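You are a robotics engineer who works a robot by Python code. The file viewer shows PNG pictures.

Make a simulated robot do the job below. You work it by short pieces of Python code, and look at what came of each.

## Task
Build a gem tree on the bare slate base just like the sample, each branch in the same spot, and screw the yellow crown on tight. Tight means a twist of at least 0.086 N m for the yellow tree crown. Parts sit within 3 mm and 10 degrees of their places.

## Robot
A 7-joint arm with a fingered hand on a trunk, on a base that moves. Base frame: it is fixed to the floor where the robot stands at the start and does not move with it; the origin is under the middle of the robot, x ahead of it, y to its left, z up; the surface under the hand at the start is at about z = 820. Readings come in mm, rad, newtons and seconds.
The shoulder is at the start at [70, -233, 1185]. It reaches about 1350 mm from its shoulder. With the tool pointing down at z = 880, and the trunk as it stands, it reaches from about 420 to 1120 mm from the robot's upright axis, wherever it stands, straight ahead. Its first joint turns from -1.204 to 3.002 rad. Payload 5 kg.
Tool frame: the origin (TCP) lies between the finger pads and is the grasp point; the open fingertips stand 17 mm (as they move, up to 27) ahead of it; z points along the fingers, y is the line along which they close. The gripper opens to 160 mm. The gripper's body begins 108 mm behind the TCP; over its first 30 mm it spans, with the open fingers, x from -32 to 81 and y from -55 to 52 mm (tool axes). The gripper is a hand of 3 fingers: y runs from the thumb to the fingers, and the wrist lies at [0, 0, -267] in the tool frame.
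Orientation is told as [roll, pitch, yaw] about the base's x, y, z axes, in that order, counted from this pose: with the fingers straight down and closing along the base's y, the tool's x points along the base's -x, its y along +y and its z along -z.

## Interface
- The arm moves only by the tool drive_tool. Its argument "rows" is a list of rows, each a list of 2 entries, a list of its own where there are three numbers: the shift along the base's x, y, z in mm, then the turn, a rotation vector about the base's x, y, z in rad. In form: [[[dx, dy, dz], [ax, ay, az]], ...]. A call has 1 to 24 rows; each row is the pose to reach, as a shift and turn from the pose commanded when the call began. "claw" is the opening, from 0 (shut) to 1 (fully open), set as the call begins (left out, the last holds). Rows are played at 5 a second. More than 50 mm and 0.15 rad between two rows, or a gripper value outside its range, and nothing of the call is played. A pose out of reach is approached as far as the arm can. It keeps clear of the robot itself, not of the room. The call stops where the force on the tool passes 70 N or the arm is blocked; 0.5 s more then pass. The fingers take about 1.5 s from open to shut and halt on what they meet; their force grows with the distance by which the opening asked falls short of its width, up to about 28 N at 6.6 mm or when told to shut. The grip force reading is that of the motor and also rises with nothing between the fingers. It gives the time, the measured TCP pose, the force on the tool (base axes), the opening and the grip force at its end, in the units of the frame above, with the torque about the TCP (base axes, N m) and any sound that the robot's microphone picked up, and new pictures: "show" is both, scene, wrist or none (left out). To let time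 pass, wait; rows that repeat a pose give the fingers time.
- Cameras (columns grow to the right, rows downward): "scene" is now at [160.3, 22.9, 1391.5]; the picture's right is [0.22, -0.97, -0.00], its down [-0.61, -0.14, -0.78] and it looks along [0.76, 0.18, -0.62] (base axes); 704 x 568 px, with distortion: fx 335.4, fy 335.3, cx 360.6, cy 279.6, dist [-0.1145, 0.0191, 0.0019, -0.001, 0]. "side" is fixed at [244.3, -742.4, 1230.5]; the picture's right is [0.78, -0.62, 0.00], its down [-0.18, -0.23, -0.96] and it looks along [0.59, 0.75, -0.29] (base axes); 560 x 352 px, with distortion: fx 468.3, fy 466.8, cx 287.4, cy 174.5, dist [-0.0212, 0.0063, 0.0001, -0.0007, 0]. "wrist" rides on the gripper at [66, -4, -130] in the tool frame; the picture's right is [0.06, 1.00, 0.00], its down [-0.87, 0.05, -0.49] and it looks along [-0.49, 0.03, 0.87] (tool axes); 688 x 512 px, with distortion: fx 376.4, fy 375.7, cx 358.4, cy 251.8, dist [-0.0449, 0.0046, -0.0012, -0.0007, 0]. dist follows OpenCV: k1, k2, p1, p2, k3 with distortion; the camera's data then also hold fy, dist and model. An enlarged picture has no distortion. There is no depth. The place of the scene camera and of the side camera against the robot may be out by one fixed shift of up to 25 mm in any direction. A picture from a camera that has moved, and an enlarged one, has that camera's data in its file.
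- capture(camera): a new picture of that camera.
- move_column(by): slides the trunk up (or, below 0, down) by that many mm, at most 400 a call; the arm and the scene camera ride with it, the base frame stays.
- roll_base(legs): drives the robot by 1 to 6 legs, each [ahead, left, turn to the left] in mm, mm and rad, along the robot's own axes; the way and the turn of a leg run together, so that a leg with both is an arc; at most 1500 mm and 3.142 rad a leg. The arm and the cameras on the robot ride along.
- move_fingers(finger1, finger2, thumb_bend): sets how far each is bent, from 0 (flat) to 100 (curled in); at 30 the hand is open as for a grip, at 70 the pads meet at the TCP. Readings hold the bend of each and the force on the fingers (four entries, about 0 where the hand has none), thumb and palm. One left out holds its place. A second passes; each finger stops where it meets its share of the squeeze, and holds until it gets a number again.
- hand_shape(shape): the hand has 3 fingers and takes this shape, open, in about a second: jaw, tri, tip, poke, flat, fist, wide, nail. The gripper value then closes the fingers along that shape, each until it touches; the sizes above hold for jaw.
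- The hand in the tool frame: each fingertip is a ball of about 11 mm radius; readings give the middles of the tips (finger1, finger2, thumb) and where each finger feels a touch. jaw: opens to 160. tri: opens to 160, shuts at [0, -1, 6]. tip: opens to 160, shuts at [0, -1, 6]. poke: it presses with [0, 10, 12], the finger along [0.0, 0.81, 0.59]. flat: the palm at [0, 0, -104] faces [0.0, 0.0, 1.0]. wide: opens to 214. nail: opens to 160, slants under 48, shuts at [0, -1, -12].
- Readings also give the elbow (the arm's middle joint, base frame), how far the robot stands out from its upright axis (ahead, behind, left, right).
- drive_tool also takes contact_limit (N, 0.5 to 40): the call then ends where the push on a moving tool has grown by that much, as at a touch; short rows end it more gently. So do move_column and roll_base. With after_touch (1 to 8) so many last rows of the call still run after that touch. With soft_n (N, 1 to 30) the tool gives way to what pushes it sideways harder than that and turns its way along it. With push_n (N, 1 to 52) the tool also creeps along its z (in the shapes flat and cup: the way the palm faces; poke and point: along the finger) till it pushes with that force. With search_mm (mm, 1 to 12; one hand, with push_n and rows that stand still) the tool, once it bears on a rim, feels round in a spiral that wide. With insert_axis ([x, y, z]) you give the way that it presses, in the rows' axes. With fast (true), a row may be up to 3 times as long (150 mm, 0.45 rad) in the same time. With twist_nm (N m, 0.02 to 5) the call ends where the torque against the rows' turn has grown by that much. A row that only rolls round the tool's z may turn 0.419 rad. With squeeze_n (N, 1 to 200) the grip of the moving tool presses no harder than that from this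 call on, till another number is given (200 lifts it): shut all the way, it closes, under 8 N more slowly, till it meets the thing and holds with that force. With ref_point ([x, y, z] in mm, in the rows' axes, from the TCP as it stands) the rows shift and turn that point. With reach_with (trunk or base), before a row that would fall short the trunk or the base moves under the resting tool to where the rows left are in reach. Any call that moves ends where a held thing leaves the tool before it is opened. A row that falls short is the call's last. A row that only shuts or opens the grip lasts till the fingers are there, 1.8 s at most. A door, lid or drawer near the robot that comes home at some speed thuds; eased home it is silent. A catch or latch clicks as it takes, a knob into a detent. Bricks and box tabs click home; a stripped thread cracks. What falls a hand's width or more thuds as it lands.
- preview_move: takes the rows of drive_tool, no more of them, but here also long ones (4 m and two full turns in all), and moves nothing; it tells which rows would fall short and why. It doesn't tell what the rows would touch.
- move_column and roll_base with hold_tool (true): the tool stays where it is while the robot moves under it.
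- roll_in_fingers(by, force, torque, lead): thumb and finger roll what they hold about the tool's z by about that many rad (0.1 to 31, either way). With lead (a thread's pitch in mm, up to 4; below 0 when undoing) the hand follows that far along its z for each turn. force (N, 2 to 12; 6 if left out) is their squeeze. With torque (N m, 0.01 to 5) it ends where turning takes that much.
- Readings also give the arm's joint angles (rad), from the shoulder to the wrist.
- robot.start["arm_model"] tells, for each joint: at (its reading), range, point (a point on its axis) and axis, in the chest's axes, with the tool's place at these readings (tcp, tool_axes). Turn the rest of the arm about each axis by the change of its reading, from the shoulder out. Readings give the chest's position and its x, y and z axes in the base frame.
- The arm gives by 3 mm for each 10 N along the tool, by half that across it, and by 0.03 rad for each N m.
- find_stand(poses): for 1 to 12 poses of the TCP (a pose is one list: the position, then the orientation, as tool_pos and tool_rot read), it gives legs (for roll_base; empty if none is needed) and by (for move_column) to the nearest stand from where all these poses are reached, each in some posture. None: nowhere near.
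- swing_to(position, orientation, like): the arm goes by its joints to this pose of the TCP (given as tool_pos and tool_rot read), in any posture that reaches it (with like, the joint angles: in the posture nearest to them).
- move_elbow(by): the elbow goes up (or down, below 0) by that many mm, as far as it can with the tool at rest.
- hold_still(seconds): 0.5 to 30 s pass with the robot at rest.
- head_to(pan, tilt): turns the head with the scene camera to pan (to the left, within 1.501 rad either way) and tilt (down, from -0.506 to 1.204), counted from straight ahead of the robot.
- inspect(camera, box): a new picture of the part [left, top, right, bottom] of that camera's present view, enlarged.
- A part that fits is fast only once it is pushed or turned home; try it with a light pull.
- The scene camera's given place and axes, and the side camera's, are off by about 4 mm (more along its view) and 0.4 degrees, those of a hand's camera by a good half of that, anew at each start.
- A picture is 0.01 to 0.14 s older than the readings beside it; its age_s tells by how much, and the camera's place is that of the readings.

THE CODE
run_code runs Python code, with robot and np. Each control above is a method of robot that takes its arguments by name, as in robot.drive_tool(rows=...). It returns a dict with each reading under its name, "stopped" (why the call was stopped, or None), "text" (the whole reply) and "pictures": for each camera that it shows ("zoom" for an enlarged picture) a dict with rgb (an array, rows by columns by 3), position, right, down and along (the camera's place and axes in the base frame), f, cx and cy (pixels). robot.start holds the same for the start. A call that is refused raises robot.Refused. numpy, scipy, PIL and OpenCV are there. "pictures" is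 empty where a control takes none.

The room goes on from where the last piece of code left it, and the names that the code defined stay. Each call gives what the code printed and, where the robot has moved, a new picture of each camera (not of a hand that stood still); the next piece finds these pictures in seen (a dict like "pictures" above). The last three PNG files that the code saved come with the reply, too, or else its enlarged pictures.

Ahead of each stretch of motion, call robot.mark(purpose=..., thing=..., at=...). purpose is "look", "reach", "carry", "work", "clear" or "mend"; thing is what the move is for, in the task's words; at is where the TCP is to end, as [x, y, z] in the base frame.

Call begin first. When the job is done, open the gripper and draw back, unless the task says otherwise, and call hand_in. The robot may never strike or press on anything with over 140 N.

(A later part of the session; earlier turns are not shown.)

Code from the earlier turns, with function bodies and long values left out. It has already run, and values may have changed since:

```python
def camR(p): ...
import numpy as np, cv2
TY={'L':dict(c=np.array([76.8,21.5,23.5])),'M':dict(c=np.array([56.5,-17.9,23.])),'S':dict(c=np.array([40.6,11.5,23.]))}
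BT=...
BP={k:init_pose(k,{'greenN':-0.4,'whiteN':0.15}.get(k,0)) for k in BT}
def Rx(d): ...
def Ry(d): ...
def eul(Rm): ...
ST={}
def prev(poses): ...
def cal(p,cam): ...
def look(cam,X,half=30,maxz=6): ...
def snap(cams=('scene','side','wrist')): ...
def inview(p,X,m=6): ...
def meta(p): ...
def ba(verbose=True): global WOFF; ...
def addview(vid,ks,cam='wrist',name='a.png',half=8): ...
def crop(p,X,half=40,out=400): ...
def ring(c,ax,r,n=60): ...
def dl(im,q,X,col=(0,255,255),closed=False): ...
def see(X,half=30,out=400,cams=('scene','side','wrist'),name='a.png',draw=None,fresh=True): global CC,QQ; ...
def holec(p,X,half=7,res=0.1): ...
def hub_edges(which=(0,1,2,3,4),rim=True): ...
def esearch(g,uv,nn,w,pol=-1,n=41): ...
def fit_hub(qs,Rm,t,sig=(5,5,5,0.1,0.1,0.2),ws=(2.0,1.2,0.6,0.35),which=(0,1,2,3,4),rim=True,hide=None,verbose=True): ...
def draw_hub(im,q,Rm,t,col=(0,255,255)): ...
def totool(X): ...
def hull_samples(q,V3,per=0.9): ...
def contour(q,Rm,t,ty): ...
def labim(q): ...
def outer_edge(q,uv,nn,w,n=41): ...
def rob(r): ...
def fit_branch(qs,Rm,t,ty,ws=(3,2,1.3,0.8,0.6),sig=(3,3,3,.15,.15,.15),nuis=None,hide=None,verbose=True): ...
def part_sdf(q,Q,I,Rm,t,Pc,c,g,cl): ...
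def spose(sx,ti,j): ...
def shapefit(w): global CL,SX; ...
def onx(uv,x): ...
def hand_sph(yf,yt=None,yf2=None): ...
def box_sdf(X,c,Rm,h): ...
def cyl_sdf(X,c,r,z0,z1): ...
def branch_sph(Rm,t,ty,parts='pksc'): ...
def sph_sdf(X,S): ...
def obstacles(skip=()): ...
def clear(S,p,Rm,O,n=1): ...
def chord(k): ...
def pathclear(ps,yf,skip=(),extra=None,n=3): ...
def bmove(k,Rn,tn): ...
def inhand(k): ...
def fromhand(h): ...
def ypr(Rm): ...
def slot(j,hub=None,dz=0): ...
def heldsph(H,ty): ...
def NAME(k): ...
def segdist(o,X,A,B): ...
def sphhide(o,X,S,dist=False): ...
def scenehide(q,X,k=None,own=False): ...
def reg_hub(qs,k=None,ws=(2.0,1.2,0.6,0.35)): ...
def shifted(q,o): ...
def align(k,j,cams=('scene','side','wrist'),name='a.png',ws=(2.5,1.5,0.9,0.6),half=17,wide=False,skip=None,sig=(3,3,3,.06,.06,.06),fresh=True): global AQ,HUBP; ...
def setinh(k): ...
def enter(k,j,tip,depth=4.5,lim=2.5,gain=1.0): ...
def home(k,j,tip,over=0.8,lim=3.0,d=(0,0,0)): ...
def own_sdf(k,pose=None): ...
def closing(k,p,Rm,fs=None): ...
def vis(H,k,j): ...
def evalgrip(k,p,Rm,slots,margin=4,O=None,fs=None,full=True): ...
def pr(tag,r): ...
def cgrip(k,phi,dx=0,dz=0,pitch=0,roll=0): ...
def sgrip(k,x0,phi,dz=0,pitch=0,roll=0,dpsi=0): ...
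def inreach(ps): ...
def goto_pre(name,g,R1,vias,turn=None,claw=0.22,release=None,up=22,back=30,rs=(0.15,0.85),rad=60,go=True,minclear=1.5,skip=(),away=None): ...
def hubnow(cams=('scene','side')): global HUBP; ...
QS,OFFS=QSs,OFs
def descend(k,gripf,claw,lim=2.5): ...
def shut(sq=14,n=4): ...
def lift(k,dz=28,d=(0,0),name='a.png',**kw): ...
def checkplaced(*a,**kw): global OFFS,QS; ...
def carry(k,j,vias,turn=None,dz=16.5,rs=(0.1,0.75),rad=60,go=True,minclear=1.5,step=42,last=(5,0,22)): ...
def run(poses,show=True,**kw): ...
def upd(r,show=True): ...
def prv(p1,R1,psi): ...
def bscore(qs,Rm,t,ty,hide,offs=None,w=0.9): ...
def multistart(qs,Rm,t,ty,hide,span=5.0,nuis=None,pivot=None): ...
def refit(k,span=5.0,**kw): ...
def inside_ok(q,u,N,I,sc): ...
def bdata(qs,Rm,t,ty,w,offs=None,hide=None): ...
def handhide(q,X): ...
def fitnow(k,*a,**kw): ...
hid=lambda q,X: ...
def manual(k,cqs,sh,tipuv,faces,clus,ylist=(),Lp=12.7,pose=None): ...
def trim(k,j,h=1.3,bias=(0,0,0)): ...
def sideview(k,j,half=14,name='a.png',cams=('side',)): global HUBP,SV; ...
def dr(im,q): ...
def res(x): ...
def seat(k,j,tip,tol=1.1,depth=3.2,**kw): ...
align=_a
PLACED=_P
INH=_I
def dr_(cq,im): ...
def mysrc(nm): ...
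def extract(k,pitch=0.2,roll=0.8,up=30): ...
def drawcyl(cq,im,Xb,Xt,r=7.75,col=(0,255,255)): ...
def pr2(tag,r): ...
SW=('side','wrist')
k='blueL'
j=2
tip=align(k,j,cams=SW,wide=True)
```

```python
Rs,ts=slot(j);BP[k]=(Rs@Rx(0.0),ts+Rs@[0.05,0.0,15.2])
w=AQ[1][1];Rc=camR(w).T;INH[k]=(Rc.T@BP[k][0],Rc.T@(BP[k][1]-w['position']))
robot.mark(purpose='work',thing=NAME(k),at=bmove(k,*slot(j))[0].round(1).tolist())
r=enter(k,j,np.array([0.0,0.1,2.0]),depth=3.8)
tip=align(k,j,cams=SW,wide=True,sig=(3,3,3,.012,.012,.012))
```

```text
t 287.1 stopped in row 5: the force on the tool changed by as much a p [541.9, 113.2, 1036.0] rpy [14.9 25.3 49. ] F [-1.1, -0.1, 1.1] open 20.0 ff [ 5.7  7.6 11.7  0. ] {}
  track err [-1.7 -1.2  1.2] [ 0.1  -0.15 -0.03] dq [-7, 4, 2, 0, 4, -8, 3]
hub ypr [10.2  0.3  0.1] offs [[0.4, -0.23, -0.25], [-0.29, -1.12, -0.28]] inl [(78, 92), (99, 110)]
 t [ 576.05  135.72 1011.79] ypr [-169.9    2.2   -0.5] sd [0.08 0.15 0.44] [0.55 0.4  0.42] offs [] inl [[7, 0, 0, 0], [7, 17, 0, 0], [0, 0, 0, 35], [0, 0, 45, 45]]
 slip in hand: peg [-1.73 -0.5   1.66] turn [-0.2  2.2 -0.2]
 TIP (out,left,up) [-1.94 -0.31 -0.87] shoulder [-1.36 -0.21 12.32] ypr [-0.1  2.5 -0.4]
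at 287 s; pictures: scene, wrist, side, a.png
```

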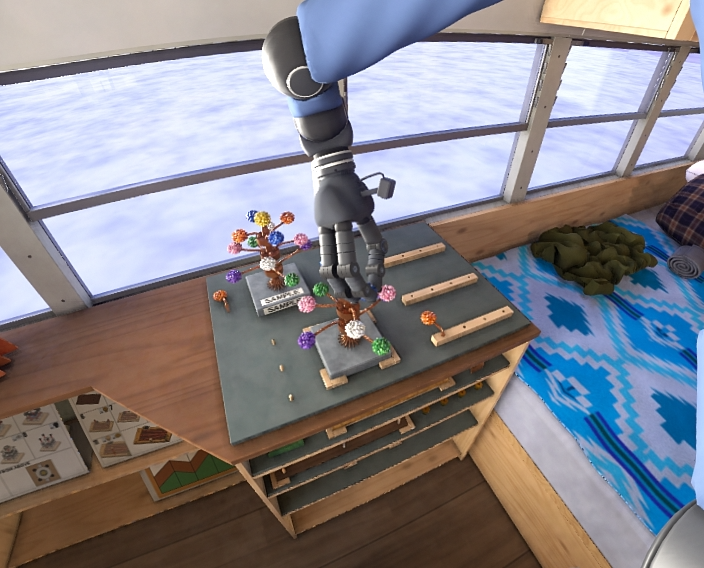

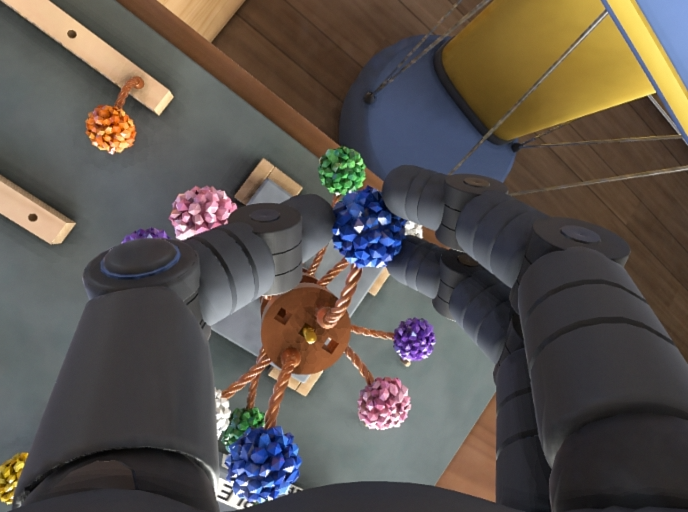

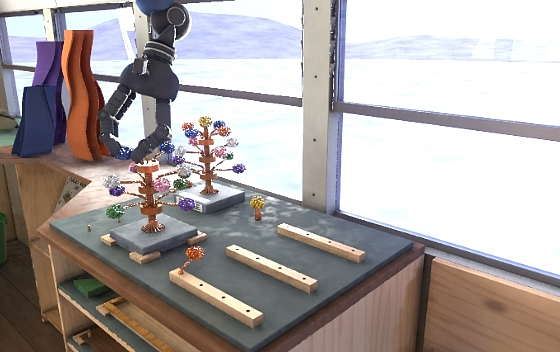

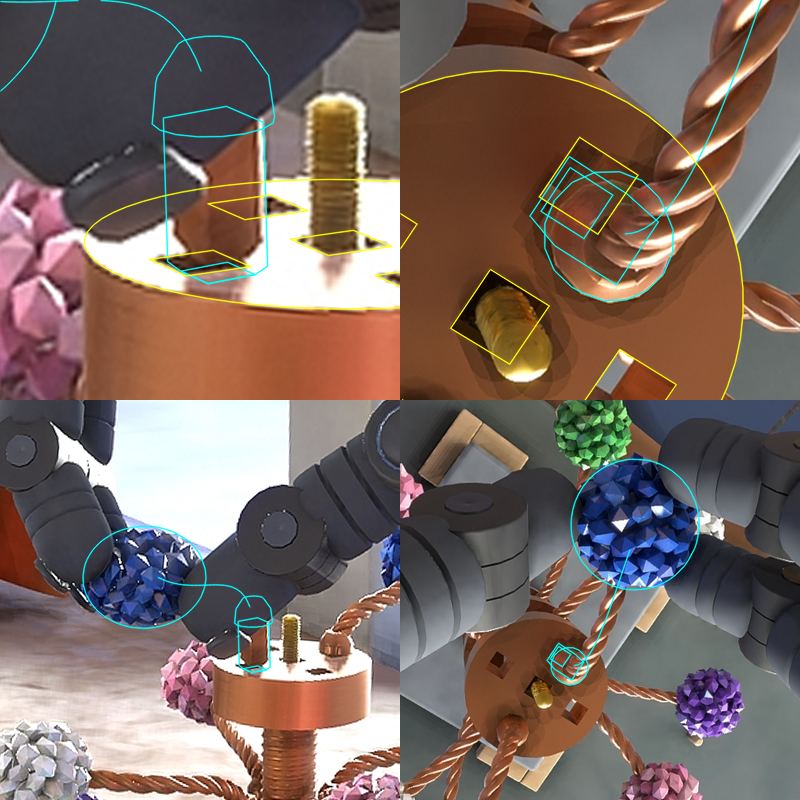

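```python
Rs,ts=slot(j);Rn=Rs@Ry(0.5);tn=ts+Rs@[0.1,0,12.32+2.6];p1,R1=bmove(k,Rn,tn);H=inhand(k);print(p1-ST['p'])
robot.mark(purpose='mend',thing=NAME(k),at=p1.round(1).tolist())
p0=ST['p'].copy();R0=ST['R'].copy()
r=run([(p0+[0,0,2.5],R0),(p1+[0,0,0.5],R1),(p1,R1)]);BP[k]=fromhand(H)
tip=align(k,j,cams=SW,wide=True,sig=(3,3,3,.02,.02,.02))
```

```text
[-0.53  -0.187  4.025]
t 287.9  p [542.5, 114.2, 1040.5] rpy [16.2 27.2 50.1] F [0.3, -0.2, -0.9] open 20.0 ff [ 5.8  8.  11.9  0. ] {}
  track err [1.1 1.2 0.5] [0.15 0.19 0.47] dq [0, -25, -14, -19, -21, 40, -42]
hub ypr [10.2  0.1  0.2] offs [[-0.14, 0.0, -0.18], [-1.17, -0.11, -0.51]] inl [(97, 117), (99, 123)]
 t [ 574.16  135.21 1013.51] ypr [-169.9   -0.2    0.2] sd [0.07 0.12 0.3 ] [0.61 0.33 0.53] offs [] inl [[12, 5, 0, 0], [9, 17, 0, 0], [0, 0, 0, 38], [0, 0, 45, 41]]
 slip in hand: peg [ 0.85  0.58 -0.7 ] turn [ 0.5 -0.2 -0.5]
 TIP (out,left,up) [0.56 0.01 0.89] shoulder [ 0.53 -0.09 14.09] ypr [-0.2 -0.1  0.4]
at 288 s; pictures: scene, wrist, side, a.png
```

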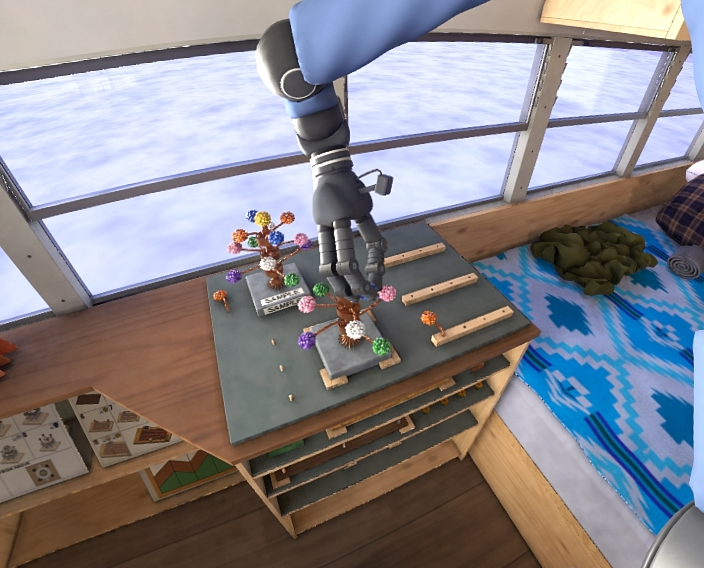

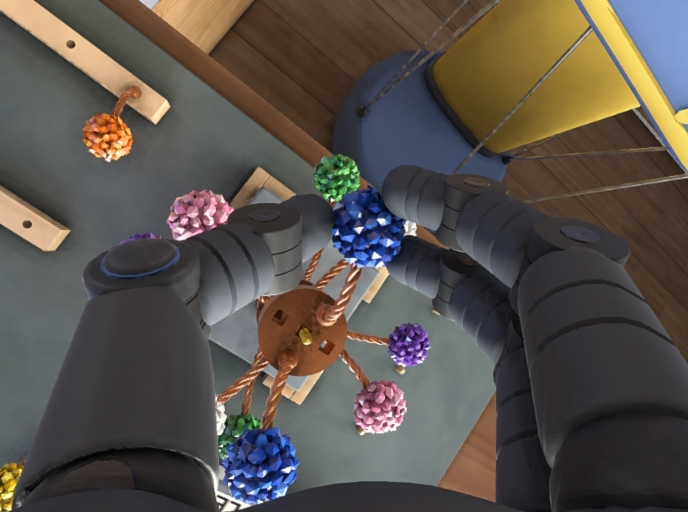

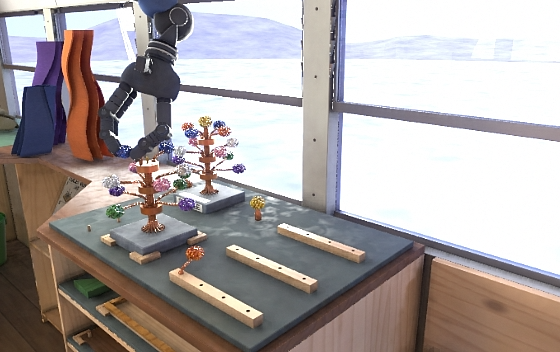

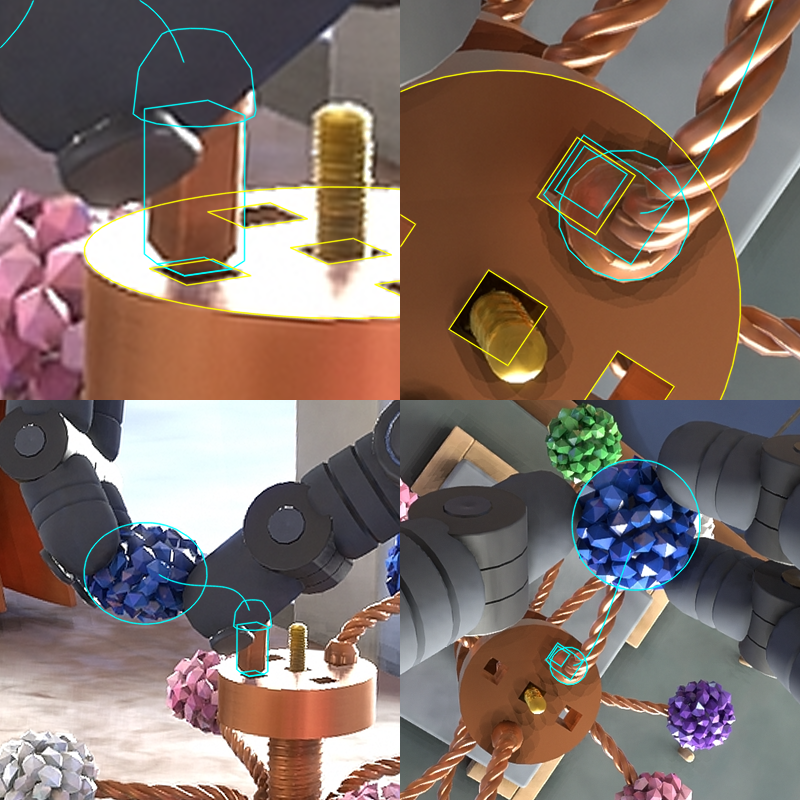

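```python
robot.mark(purpose='work',thing=NAME(k),at=bmove(k,*slot(j))[0].round(1).tolist())
H=inhand(k);p0=ST['p'].copy();R0=ST['R'].copy()
r=run([(p0-[0,0,z],R0) for z in (1.2,2.5,4,5.5)],contact_limit=2.5);BP[k]=fromhand(H)
tip=align(k,j,cams=SW,wide=True,sig=(3,3,3,.02,.02,.02))
```

```text
t 289.2  p [542.3, 113.3, 1034.9] rpy [16.1 27.3 50.1] F [1.4, -0.1, 0.7] open 20.0 ff [ 6.   8.  11.9  0. ] {}
  track err [-0.2 -0.9 -0.1] [-0.15 -0.    0.05] dq [-9, 2, -2, 2, 2, -11, 4]
hub ypr [10.1  0.3  0.3] offs [[-0.15, -0.01, -0.23], [-0.51, -1.11, -1.45]] inl [(69, 86), (99, 110)]
 t [ 574.44  134.81 1007.27] ypr [-170.    -1.    -0.4] sd [0.08 0.13 0.29] [0.73 0.4  0.55] offs [] inl [[4, 4, 0, 0], [2, 19, 0, 0], [0, 0, 0, 35], [0, 0, 44, 43]]
 slip in hand: peg [-0.08 -0.35 -0.79] turn [-0.7 -0.8 -0. ]
 TIP (out,left,up) [ 0.51  0.37 -5.4 ] shoulder [0.35 0.39 7.8 ] ypr [-0.1 -0.7 -0.1]
at 289 s; pictures: scene, wrist, side, a.png
```

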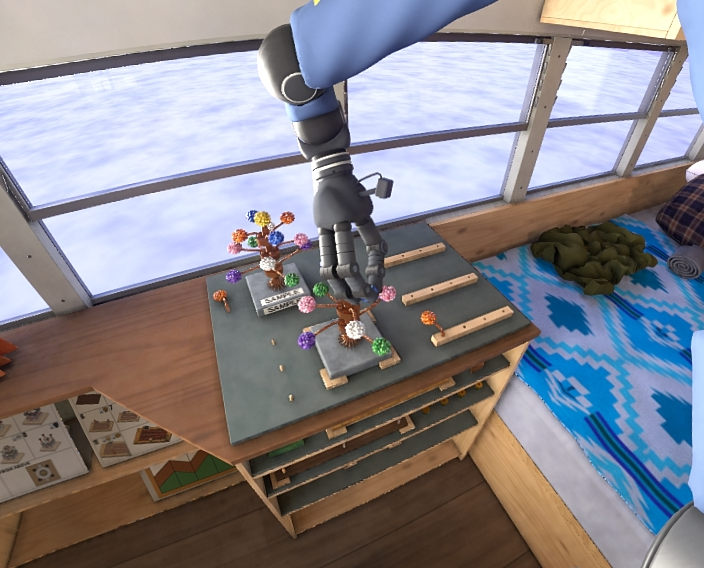

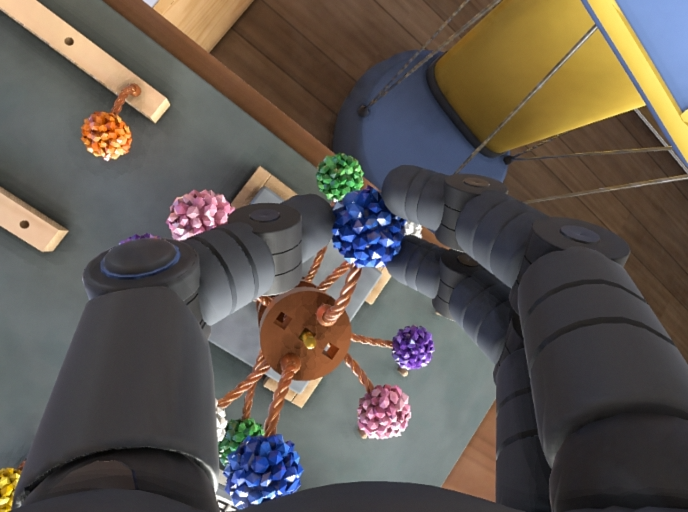

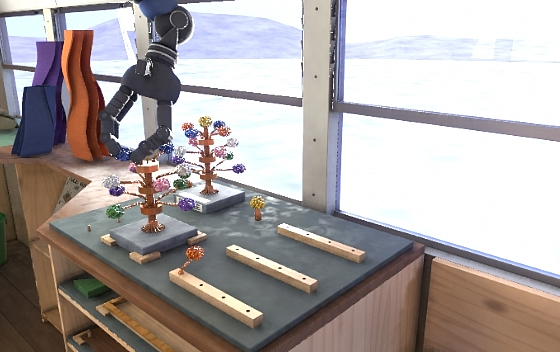

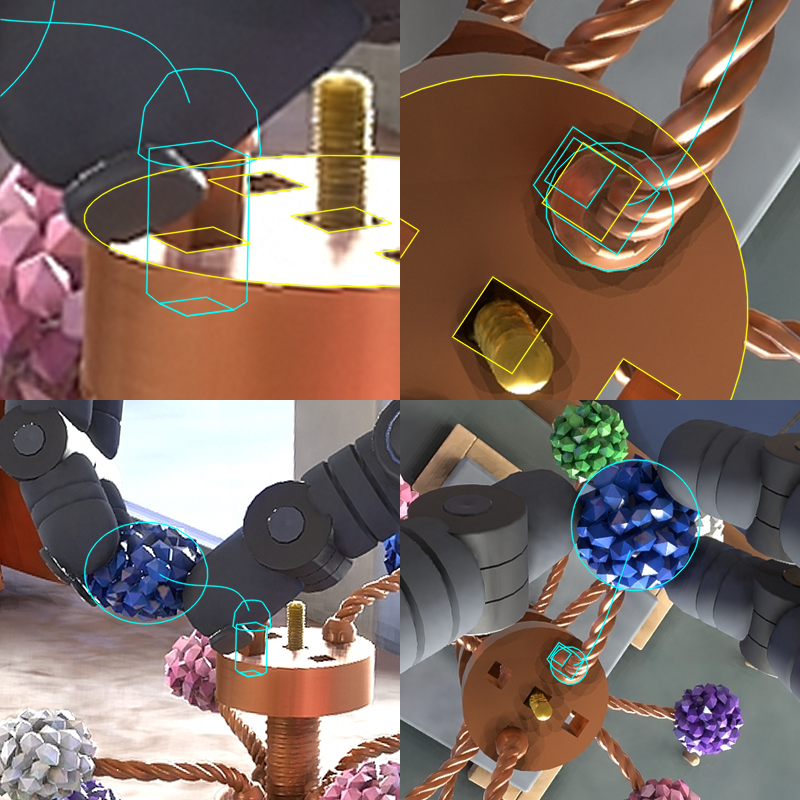

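```python
r=home(k,j,np.array([0,0,-4.7]),over=0.9)
tip=align(k,j,cams=SW,wide=True,sig=(3,3,3,.02,.02,.02))
```

```text
t 290.6  p [542.2, 112.9, 1024.6] rpy [16.1 27.3 50.1] F [-0.1, 0.2, -1.0] open 20.0 ff [ 6.   7.9 11.9  0. ] {}
  track err [-0.1 -0.4 -0.9] [0. 0. 0.] dq [-14, 3, 4, 3, 7, -15, 12]
hub ypr [9.5 0.2 0.2] offs [[-0.23, 0.02, -0.25], [-0.47, -0.11, -1.0]] inl [(52, 59), (98, 106)]
 t [574.29 134.86 999.45] ypr [-170.     0.1   -0.5] sd [0.14 0.21 0.58] [0.87 0.71 0.58] offs [] inl [[0, 0, 0, 0], [0, 14, 0, 0], [0, 0, 0, 31], [0, 0, 46, 41]]
 slip in hand: peg [-0.38  0.22  1.43] turn [-0.1  1.  -0.1]
 TIP (out,left,up) [  0.37   0.46 -13.2 ] shoulder [ 0.44  0.51 -0.  ] ypr [ 0.4  0.3 -0.2]
at 291 s; pictures: scene, wrist, side, a.png
```

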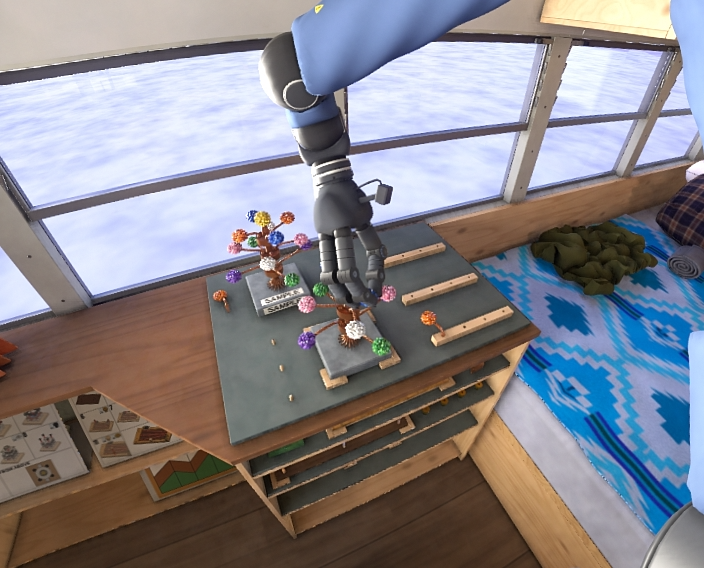

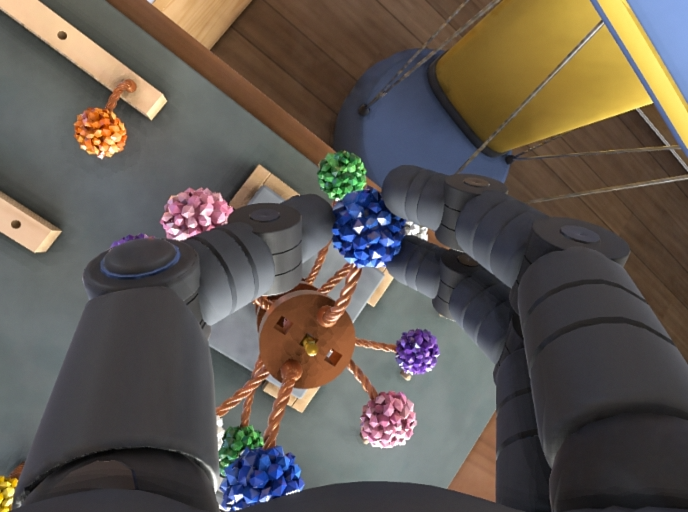

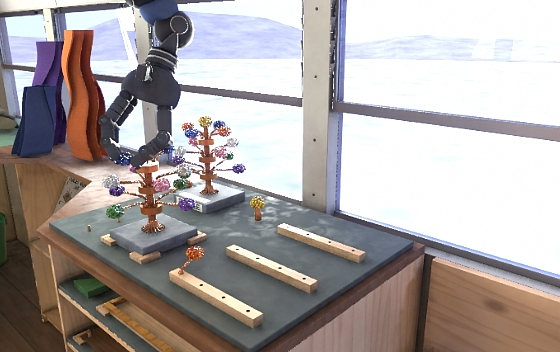

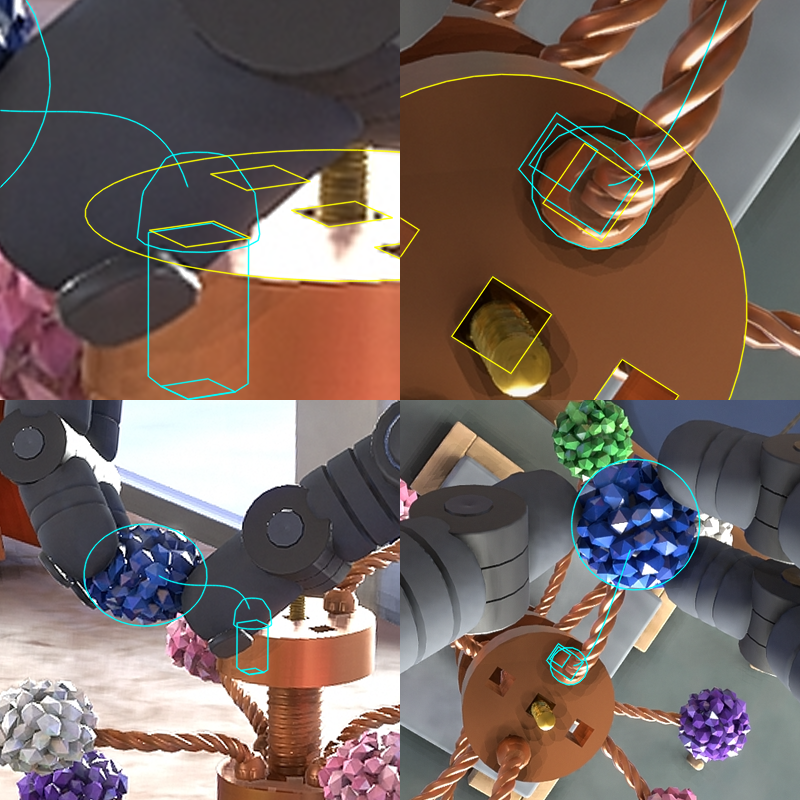

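```python
kp,jp=k,j
BP[kp]=(slot(jp)[0]@Ry(3),slot(jp)[1]);PLACED.append(kp)
for k,phis in (('orangeL',(-10,0,195,200,205,210,215)),('orangeR',(-40,-35,-30,-25,-10,0,190))):
    for ph in phis:
        p,Rm=cgrip(k,ph);r_=evalgrip(k,p,Rm,(1,3));pr2(f'{k} {ph} psi {chord(k)[0]+ph:.0f}',r_)
        O=obstacles((k,));print('    descent',min(clear(hand_sph(27)[0],p+[0,0,dz],Rm,O,1)[0] for dz in range(10,200,10)))
```

```text
orangeL -10 psi 13 y0 20.2 (7.8, 'sample') low 0.3 own 9.0 ['c42', 'c42', 'c2'] {1: ([2.0, -29.0, 105.0], (11.9, 'blueL'), [0.0, 0.8, 0.9]), 3: ([1.0, -28.0, -75.0], (12.6, 'blueM'), [1.0, 1.0, 1.0])}
    descent (-12.8, 'sample')
orangeL 0 psi 23 y0 20.5 (11.9, 'sample') low 0.3 own 8.3 ['c42', 'c41', 'c4'] {1: ([-4.0, -29.0, 116.0], (3.6, 'blueL'), [0.0, 0.8, 0.9]), 3: ([-4.0, -28.0, -64.0], (4.2, 'blueM'), [1.0, 1.0, 1.0])}
    descent (-3.3, 'sample')
orangeL 195 psi 218 y0 20.5 (11.4, 'sslab') low 0.3 own 7.9 ['c42', 'c40', 'c1'] {1: ([12.0, 26.0, -47.0], (4.4, 'blueL'), [0.0, 0.8, 1.0]), 3: ([12.0, 26.0, 133.0], (4.9, 'blueM'), [1.0, 0.9, 1.0])}
    descent (0.3, 'sample')
orangeL 200 psi 223 y0 20.2 (12.2, 'sslab') low 0.3 own 8.9 ['c42', 'c40', 'c1'] {1: ([14.0, 25.0, -41.0], (1.3, 'blueL'), [0.0, 0.8, 1.0]), 3: ([14.0, 25.0, 139.0], (1.6, 'blueM'), [1.0, 0.9, 1.0])}
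    descent (4.5, 'sample')
orangeL 205 psi 228 y0 20.2 (13.3, 'sslab') low 0.3 own 9.2 ['c42', 'c39', 'c2'] {1: ([16.0, 24.0, -36.0], (-1.5, 'blueL'), [0.0, 0.8, 1.0]), 3: ([16.0, 23.0, 144.0], (-1.4, 'blueM'), [1.0, 0.9, 1.0])}
    descent (7.5, 'sample')
orangeL 210 psi 233 y0 20.2 (14.8, 'sslab') low 0.3 own 8.4 ['c42', 'c39', 'c2'] {1: ([18.0, 23.0, -31.0], (-4.0, 'blueL'), [0.0, 0.8, 1.0]), 3: ([18.0, 22.0, 149.0], (-3.8, 'blueM'), [1.0, 1.0, 1.0])}
    descent (9.9, 'sample')
orangeL 215 psi 238 y0 20.2 (16.6, 'sslab') low 0.3 own 7.5 ['c42', 'c39', 'c3'] {1: ([20.0, 21.0, -26.0], (-5.5, 'blueL'), [0.0, 0.8, 1.0]), 3: ([20.0, 20.0, 154.0], (-5.5, 'blueM'), [1.0, 1.0, 1.0])}
    descent (12.4, 'sample')
orangeR -40 psi -14 y0 20.5 (8.0, 'purpleM') low 23.5 own 3.6 ['c39', 'c39', 'c1'] {1: ([2.0, -2.0, 76.0], (12.3, 'blueM'), [1.0, 0.8, 1.0]), 3: ([1.0, -2.0, -104.0], (13.2, 'blueL'), [1.0, 1.0, 1.0])}
    descent (6.4, 'purpleM')
orangeR -35 psi -9 y0 20.5 (6.8, 'purpleM') low 23.5 own 4.9 ['c39', 'c39', 'c1'] {1: ([2.0, -2.0, 81.0], (13.5, 'blueM'), [1.0, 0.8, 1.0]), 3: ([1.0, -2.0, -99.0], (14.5, 'blueL'), [1.0, 1.0, 1.0])}
    descent (5.1, 'purpleM')
orangeR -30 psi -4 y0 20.5 (6.4, 'purpleM') low 23.5 own 5.9 ['c39', 'c39', 'c1'] {1: ([1.0, -2.0, 86.0], (15.3, 'blueM'), [0.6, 0.8, 1.0]), 3: ([1.0, -2.0, -94.0], (16.3, 'blueL'), [1.0, 1.0, 1.0])}
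    descent (4.8, 'purpleM')
orangeR -25 psi 1 y0 20.5 (7.3, 'purpleM') low 23.5 own 6.9 ['c39', 'c39', 'c1'] {1: ([1.0, -3.0, 91.0], (17.5, 'blueM'), [0.2, 0.8, 1.0]), 3: ([1.0, -2.0, -89.0], (18.5, 'blueL'), [1.0, 0.9, 1.0])}
    descent (5.8, 'purpleM')
orangeR -10 psi 16 y0 20.5 (16.2, 'purpleM') low 23.5 own 9.2 ['c39', 'c39', 'c2'] {1: ([0.0, -3.0, 106.0], (19.5, 'blueL'), [0.0, 0.8, 1.0]), 3: ([0.0, -2.0, -74.0], (20.4, 'blueM'), [1.0, 0.9, 1.0])}
    descent (11.1, 'pinkR')
orangeR 0 psi 26 y0 20.5 (14.5, 'rack1') low 23.5 own 8.4 ['c39', 'c39', 'c2'] {1: ([-0.0, -3.0, 116.0], (12.7, 'blueL'), [0.0, 0.8, 1.0]), 3: ([-0.0, -2.0, -64.0], (13.5, 'blueM'), [1.0, 0.9, 1.0])}
    descent (12.3, 'pinkR')
orangeR 190 psi 216 y0 20.5 (22.3, 'rack1') low 23.5 own 7.1 ['c39', 'c39', 'c1'] {1: ([1.0, 3.0, -54.0], (21.6, 'blueL'), [0.1, 0.8, 1.0]), 3: ([1.0, 2.0, 126.0], (22.3, 'blueM'), [1.0, 0.8, 1.0])}
    descent (24.5, 'pinkR')
at 291 s; pictures: none, as the robot has not moved
```

```python
print(mysrc('evalgrip')[-1][1])
k='orangeL';O=obstacles((k,));O2=obstacles((k,));S26=hand_sph(26)[0];S25=hand_sph(25)[0];rows=[]
import time;t0=time.time()
for ph in (-20,-15,-10,-5,175,180,185,190,195):
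    for pit in (0,-6,6):
        for rol in (0,-5,5):
            p,Rm=cgrip(k,ph,pitch=pit,roll=rol);cz=(Rm.T@(chord(k)[1]-p))[2]
            if cz>8.6: continue
            c0=clear(S26,p,Rm,O,1)[0]
            if c0[0]<5: continue
            best=max((min(clear(S26,p+np.r_[np.array([0.15,1])*s*max(0,dz-22),dz],Rm,{a:O[a] for a in('sample','wall')},1)[0][0] for dz in (22,35,50,65,80,100,130,160)),s) for s in (0.3,0.6))
            Hh=(Rm.T@BP[k][0],Rm.T@(BP[k][1]-p));pl=[]
            for jj in (1,3):
                Rn,tn=slot(jj);R1=Rn@Hh[0].T;pl.append(clear(S25,tn-R1@Hh[1],R1,{a:O[a] for a in('blueL','blueM','stack','pinkL','pinkR','rod')},1)[0])
            rows.append((min(c0[0],best[0],pl[0][0]),ph,pit,rol,round(cz,1),c0,best,pl))
    if time.time()-t0>80: print('cut',ph);break
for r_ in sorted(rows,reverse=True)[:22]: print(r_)
```

```text
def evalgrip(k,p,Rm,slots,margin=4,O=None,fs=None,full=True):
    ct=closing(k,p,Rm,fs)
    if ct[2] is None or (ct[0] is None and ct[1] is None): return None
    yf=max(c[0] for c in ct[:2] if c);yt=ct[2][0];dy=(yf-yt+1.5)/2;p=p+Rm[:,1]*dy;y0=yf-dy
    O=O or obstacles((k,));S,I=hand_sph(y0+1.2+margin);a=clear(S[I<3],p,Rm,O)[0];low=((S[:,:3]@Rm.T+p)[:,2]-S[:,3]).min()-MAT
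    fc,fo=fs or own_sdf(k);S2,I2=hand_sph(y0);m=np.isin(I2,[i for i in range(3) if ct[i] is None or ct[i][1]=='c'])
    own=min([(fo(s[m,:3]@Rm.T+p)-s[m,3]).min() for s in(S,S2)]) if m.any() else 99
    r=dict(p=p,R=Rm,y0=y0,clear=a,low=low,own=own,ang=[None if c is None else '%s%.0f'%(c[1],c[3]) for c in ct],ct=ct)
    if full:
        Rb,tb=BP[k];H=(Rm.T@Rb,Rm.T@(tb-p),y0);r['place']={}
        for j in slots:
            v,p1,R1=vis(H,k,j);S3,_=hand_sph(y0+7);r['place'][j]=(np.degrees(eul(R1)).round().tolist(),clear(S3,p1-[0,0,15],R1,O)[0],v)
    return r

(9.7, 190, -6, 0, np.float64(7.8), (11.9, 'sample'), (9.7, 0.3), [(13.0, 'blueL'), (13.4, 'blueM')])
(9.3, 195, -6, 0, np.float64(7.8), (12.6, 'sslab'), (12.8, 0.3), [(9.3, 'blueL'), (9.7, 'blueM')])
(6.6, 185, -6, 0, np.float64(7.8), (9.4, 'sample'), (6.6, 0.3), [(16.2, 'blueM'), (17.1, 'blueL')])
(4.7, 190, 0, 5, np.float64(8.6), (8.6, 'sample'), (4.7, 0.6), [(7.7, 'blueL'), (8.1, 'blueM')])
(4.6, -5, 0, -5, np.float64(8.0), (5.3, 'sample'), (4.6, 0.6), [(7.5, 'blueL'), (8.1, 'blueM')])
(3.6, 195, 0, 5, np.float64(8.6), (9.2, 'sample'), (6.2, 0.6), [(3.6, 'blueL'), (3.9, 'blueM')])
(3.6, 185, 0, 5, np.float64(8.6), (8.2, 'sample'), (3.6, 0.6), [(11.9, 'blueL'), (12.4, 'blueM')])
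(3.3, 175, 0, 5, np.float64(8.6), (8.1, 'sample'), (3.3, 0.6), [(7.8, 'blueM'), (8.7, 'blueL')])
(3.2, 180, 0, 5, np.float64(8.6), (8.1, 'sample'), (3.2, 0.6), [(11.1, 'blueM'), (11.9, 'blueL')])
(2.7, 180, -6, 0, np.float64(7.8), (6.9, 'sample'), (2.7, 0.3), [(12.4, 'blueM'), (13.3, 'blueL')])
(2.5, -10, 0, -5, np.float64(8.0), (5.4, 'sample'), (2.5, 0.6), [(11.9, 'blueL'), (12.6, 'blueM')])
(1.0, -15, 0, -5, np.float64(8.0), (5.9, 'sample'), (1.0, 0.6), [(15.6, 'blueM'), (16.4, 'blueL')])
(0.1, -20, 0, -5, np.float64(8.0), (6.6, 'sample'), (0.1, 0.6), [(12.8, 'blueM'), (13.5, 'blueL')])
at 291 s; pictures: none, as the robot has not moved
```

```python
k='orangeR';j=1;GR=dict(phi=-36);g,R1=cgrip(k,**GR)
O=obstacles((kp,))
for y in (26,29,31): print(y,clear(hand_sph(y)[0],ST['p'],ST['R'],O,3))
away=ST['p']-ST['R'][:,2]*36+[-2,0,12]
ok=goto_pre(NAME(k),g+[-1,-4,0],R1,[[555,20,1070],[585,-58,1000]],claw=0.25,release=NAME(kp),away=away,up=27,skip=(k,),rs=(0.14,0.7),rad=30,minclear=3)
if ok:
    BP[k]=fitnow(k,skip={'all':[0]});checkplaced(kp,jp)
```

```text
26 [(22.6, 'whiteF'), (24.8, 'stack'), (25.3, 'pinkR')]
29 [(22.9, 'pinkR'), (23.1, 'whiteF'), (25.3, 'stack')]
31 [(21.4, 'pinkR'), (23.6, 'whiteF'), (25.7, 'stack')]
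14 [ 0.   0.  -9.6] [592.5 -42.9 873.3]
clear [((3.9, 0), 'blueL'), ((12.0, 13), 'purpleM'), ((13.6, 12), 'pinkR'), ((26.9, 0), 'stack'), ((30.4, 0), 'whiteF')]
t 295.0  p [591.2, -40.6, 900.1] rpy [ 0.1  0.2 -9.7] F [-0.1, 0.6, -0.7] open 39.8 ff [0.  0.  0.1 0. ] {}
  track err [-1.3  2.3 -0.2] [ 0.09  0.22 -0.08] dq [-110, 512, 21, 246, 24, -770, 911]
 t [556.08 -56.23 848.01] ypr [ 9.6  2.6 -3.3] sd [0.11 0.16 0.16] [0.82 0.54 0.45] offs [[0.04, -0.0, 0.03], [-0.15, 0.13, -0.19]] inl [[0, 21, 59, 50], [0, 16, 54, 40], [0, 21, 54, 66]]
hub ypr [9.3 0.3 0. ] offs [[-0.34, 0.12, -0.38], [0.18, 0.02, 0.34]] inl [(113, 116), (1, 2)]
hub ypr [9.4 0.3 0.1] offs [[-0.34, 0.12, -0.38], [0.19, 0.03, 0.35]] inl [(113, 116), (1, 2)]
 t [573.9  134.99 999.76] ypr [-169.9    3.7   -0.7] sd [0.27 0.21 0.25] [1.22 0.73 0.69] offs [[-0.03, -0.02, -0.03]] inl [[0, 16, 28, 58], [0, 0, 6, 59]]
 seated blueL shoulder [0.81 0.33 0.28] ypr [ 0.7  4.  -0.6] cluster off [ 2.   1.1 -2.7]
at 295 s; pictures: scene, wrist, side, a.png, b.png
```

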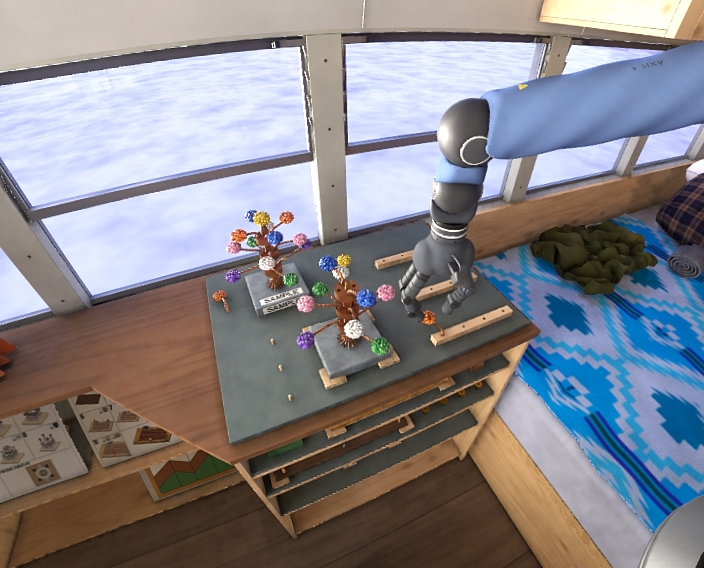

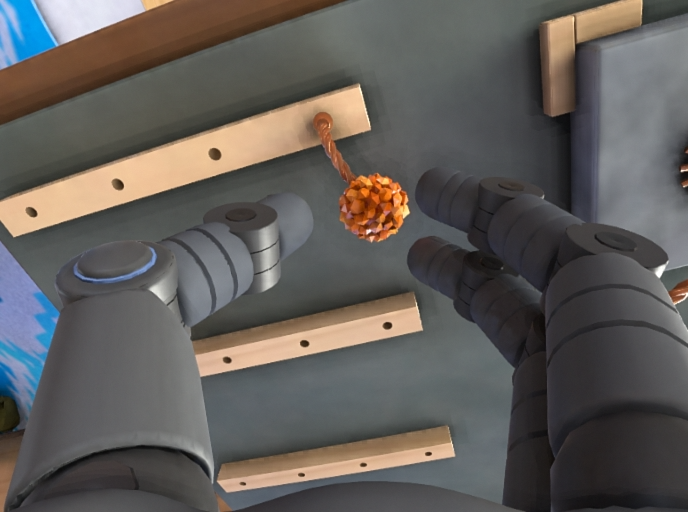

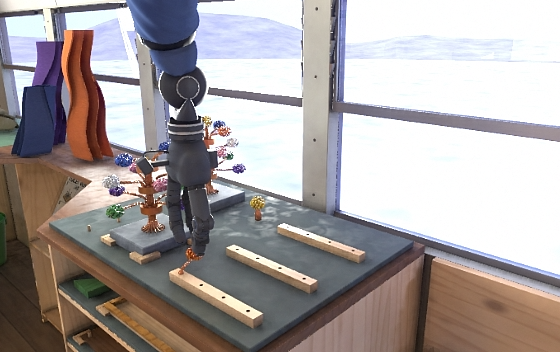

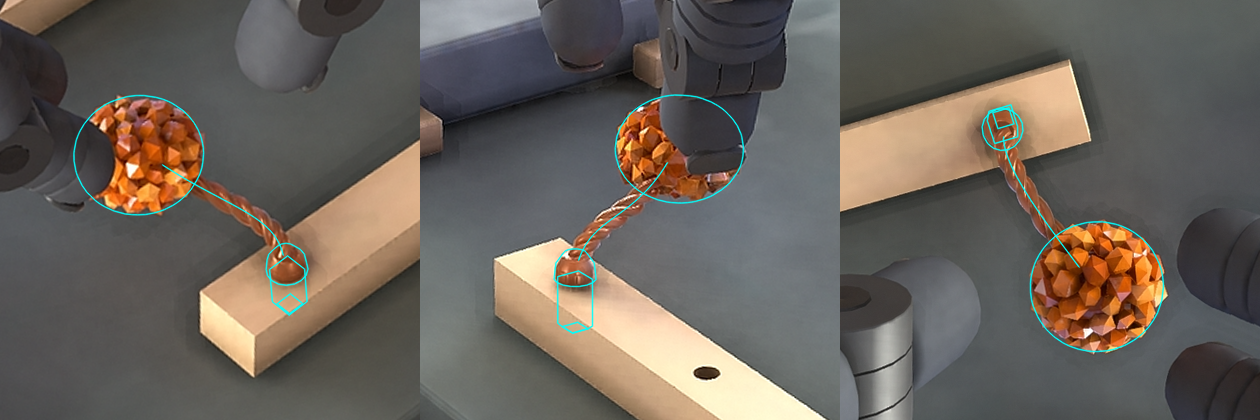

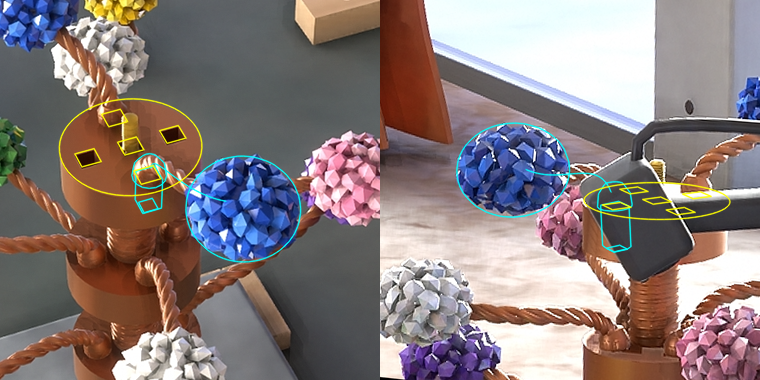

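```python
r=descend(k,lambda:cgrip(k,**GR),0.19)
BP[k]=fitnow(k,skip={'all':[0]},name='b.png');c=totool(chord(k)[1]);print('cluster in tool',c.round(1),OFFS[2])
if not r['stopped'] and abs(c[0])<3.5 and abs(c[1]-2)<3.5 and c[2]<9.5:
    shut(14);print(ST['fingertips'])
    BP[k]=fitnow(k,skip={'all':[0]});setinh(k)
    H=inhand(k);print('cluster in tool',(H[0]@TY[BT[k]]['c']+H[1]).round(1))
```

```text
grip y0 20.5 (6.0, 'purpleM') low 22.7 own 4.6 ['c39', 'c39', 'c1'] {}
shift [  2.52   2.39 -27.73]
t 296.6  p [594.0, -38.9, 872.9] rpy [ 0.1 -0.3 -8.6] F [0.6, -0.6, 0.7] open 31.4 ff [0. 0. 0. 0.] {}
  track err [ 0.3 -0.7  0.5] [ 0.06 -0.36 -0.15] dq [-49, -7, -6, -5, 21, -56, -16]
 t [556.14 -56.29 847.96] ypr [ 9.4  2.4 -3.3] sd [0.12 0.15 0.17] [0.81 0.59 0.46] offs [[-0.03, -0.02, -0.01], [0.79, 0.22, -0.21]] inl [[0, 22, 59, 56], [0, 13, 55, 25], [0, 26, 52, 62]]
cluster in tool [0.2 2.4 5.7] [ 0.79   0.224 -0.211]
t 297.8  p [594.1, -39.0, 872.8] rpy [ 0.2 -0.4 -8.7] F [0.2, -0.2, -0.5] open 22.4 ff [3.4 4.5 8.1 0.1] {}
  track err [ 0.1 -0.1 -0.1] [ 0.1  -0.07 -0.06] dq [0, 1, -1, 0, 0, 0, 0]
[[15.1, 21.2, 4.6], [-15.1, 21.8, 6.0], [-1.1, -23.1, 5.0]]
 t [556.04 -56.31 848.06] ypr [ 9.   2.7 -2.4] sd [0.12 0.15 0.17] [0.82 0.59 0.46] offs [[-0.03, -0.02, -0.01], [0.82, 0.29, -0.15]] inl [[0, 22, 59, 51], [0, 15, 55, 23], [0, 26, 54, 62]]
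cluster in tool [0.  1.9 5.6]
at 298 s; pictures: scene, wrist, side, b.png, a.png
```

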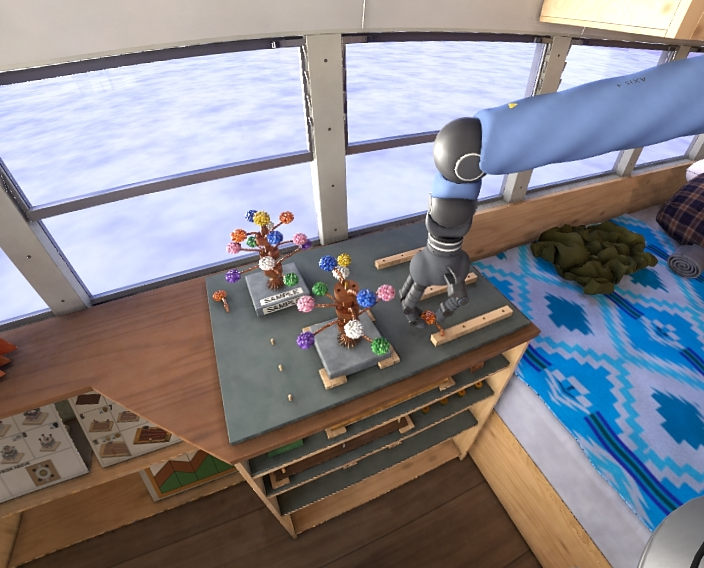

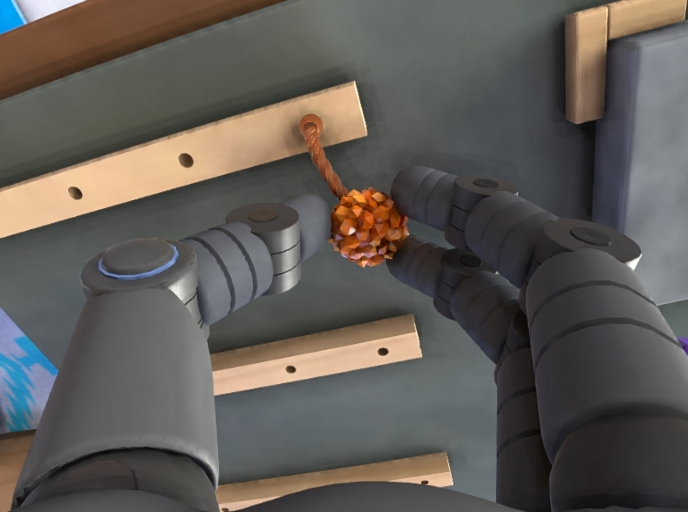

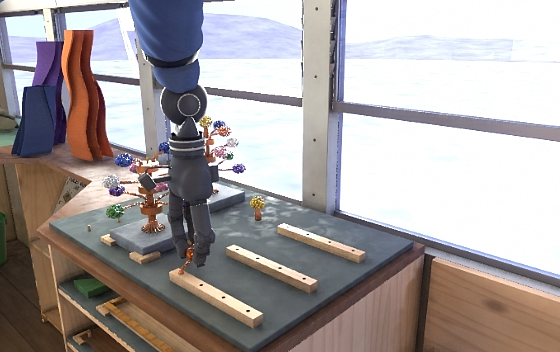

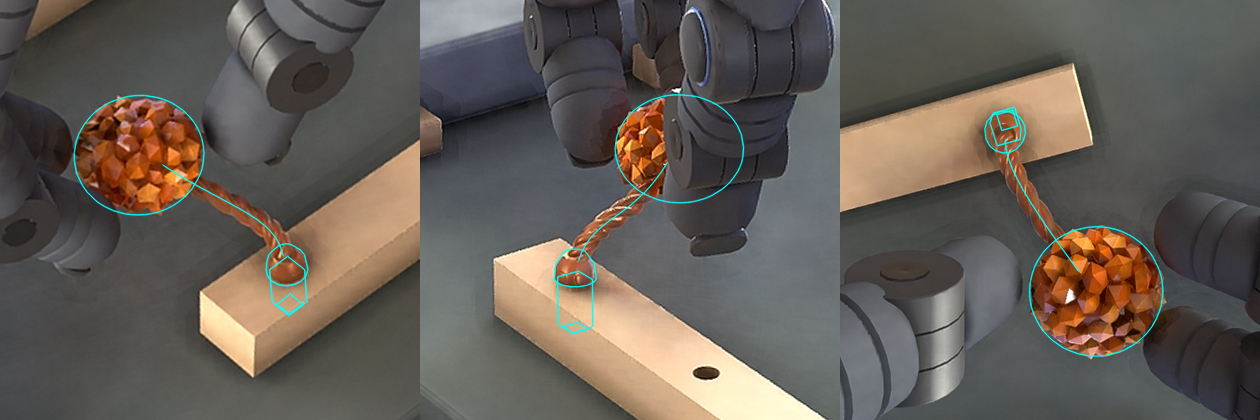

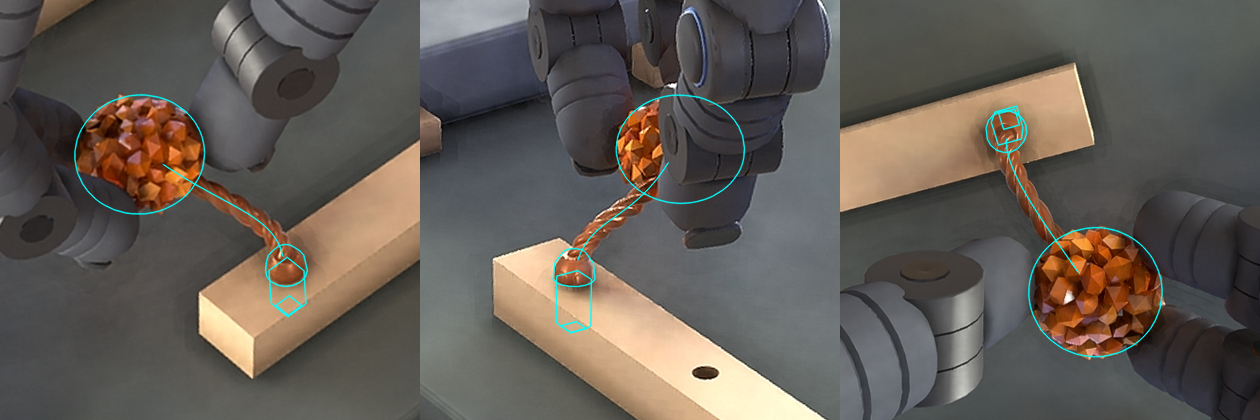

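```python
extract(k,pitch=0.3,roll=-0.7,up=28)
```

```text
move [-1.18 -1.19  2.  ]
t 299.8  p [592.0, -40.8, 903.6] rpy [ 2.6 -1.8 -8.5] F [0.5, 1.0, -1.1] open 22.3 ff [3.5 4.3 8.  0.1] {}
  track err [-0.9 -0.6  0.8] [0.05 0.34 0.21] dq [0, 67, 89, 23, -52, 12, -12]
 t [555.37 -56.92 877.26] ypr [ 9.6  1.6 -0.4] sd [0.07 0.13 0.1 ] [0.27 0.26 0.33] offs [[0.21, -0.01, 0.16], [-0.02, 0.17, 0.05]] inl [[32, 25, 59, 44], [43, 22, 56, 23], [18, 22, 55, 58]]
in hand [17.7  3.2 -2.5] [ 35.2 -22.9  24.4] -> [18.   4.1 -2.3] [ 34.7 -22.5  24.3]
at 300 s; pictures: scene, wrist, side, a.png
```

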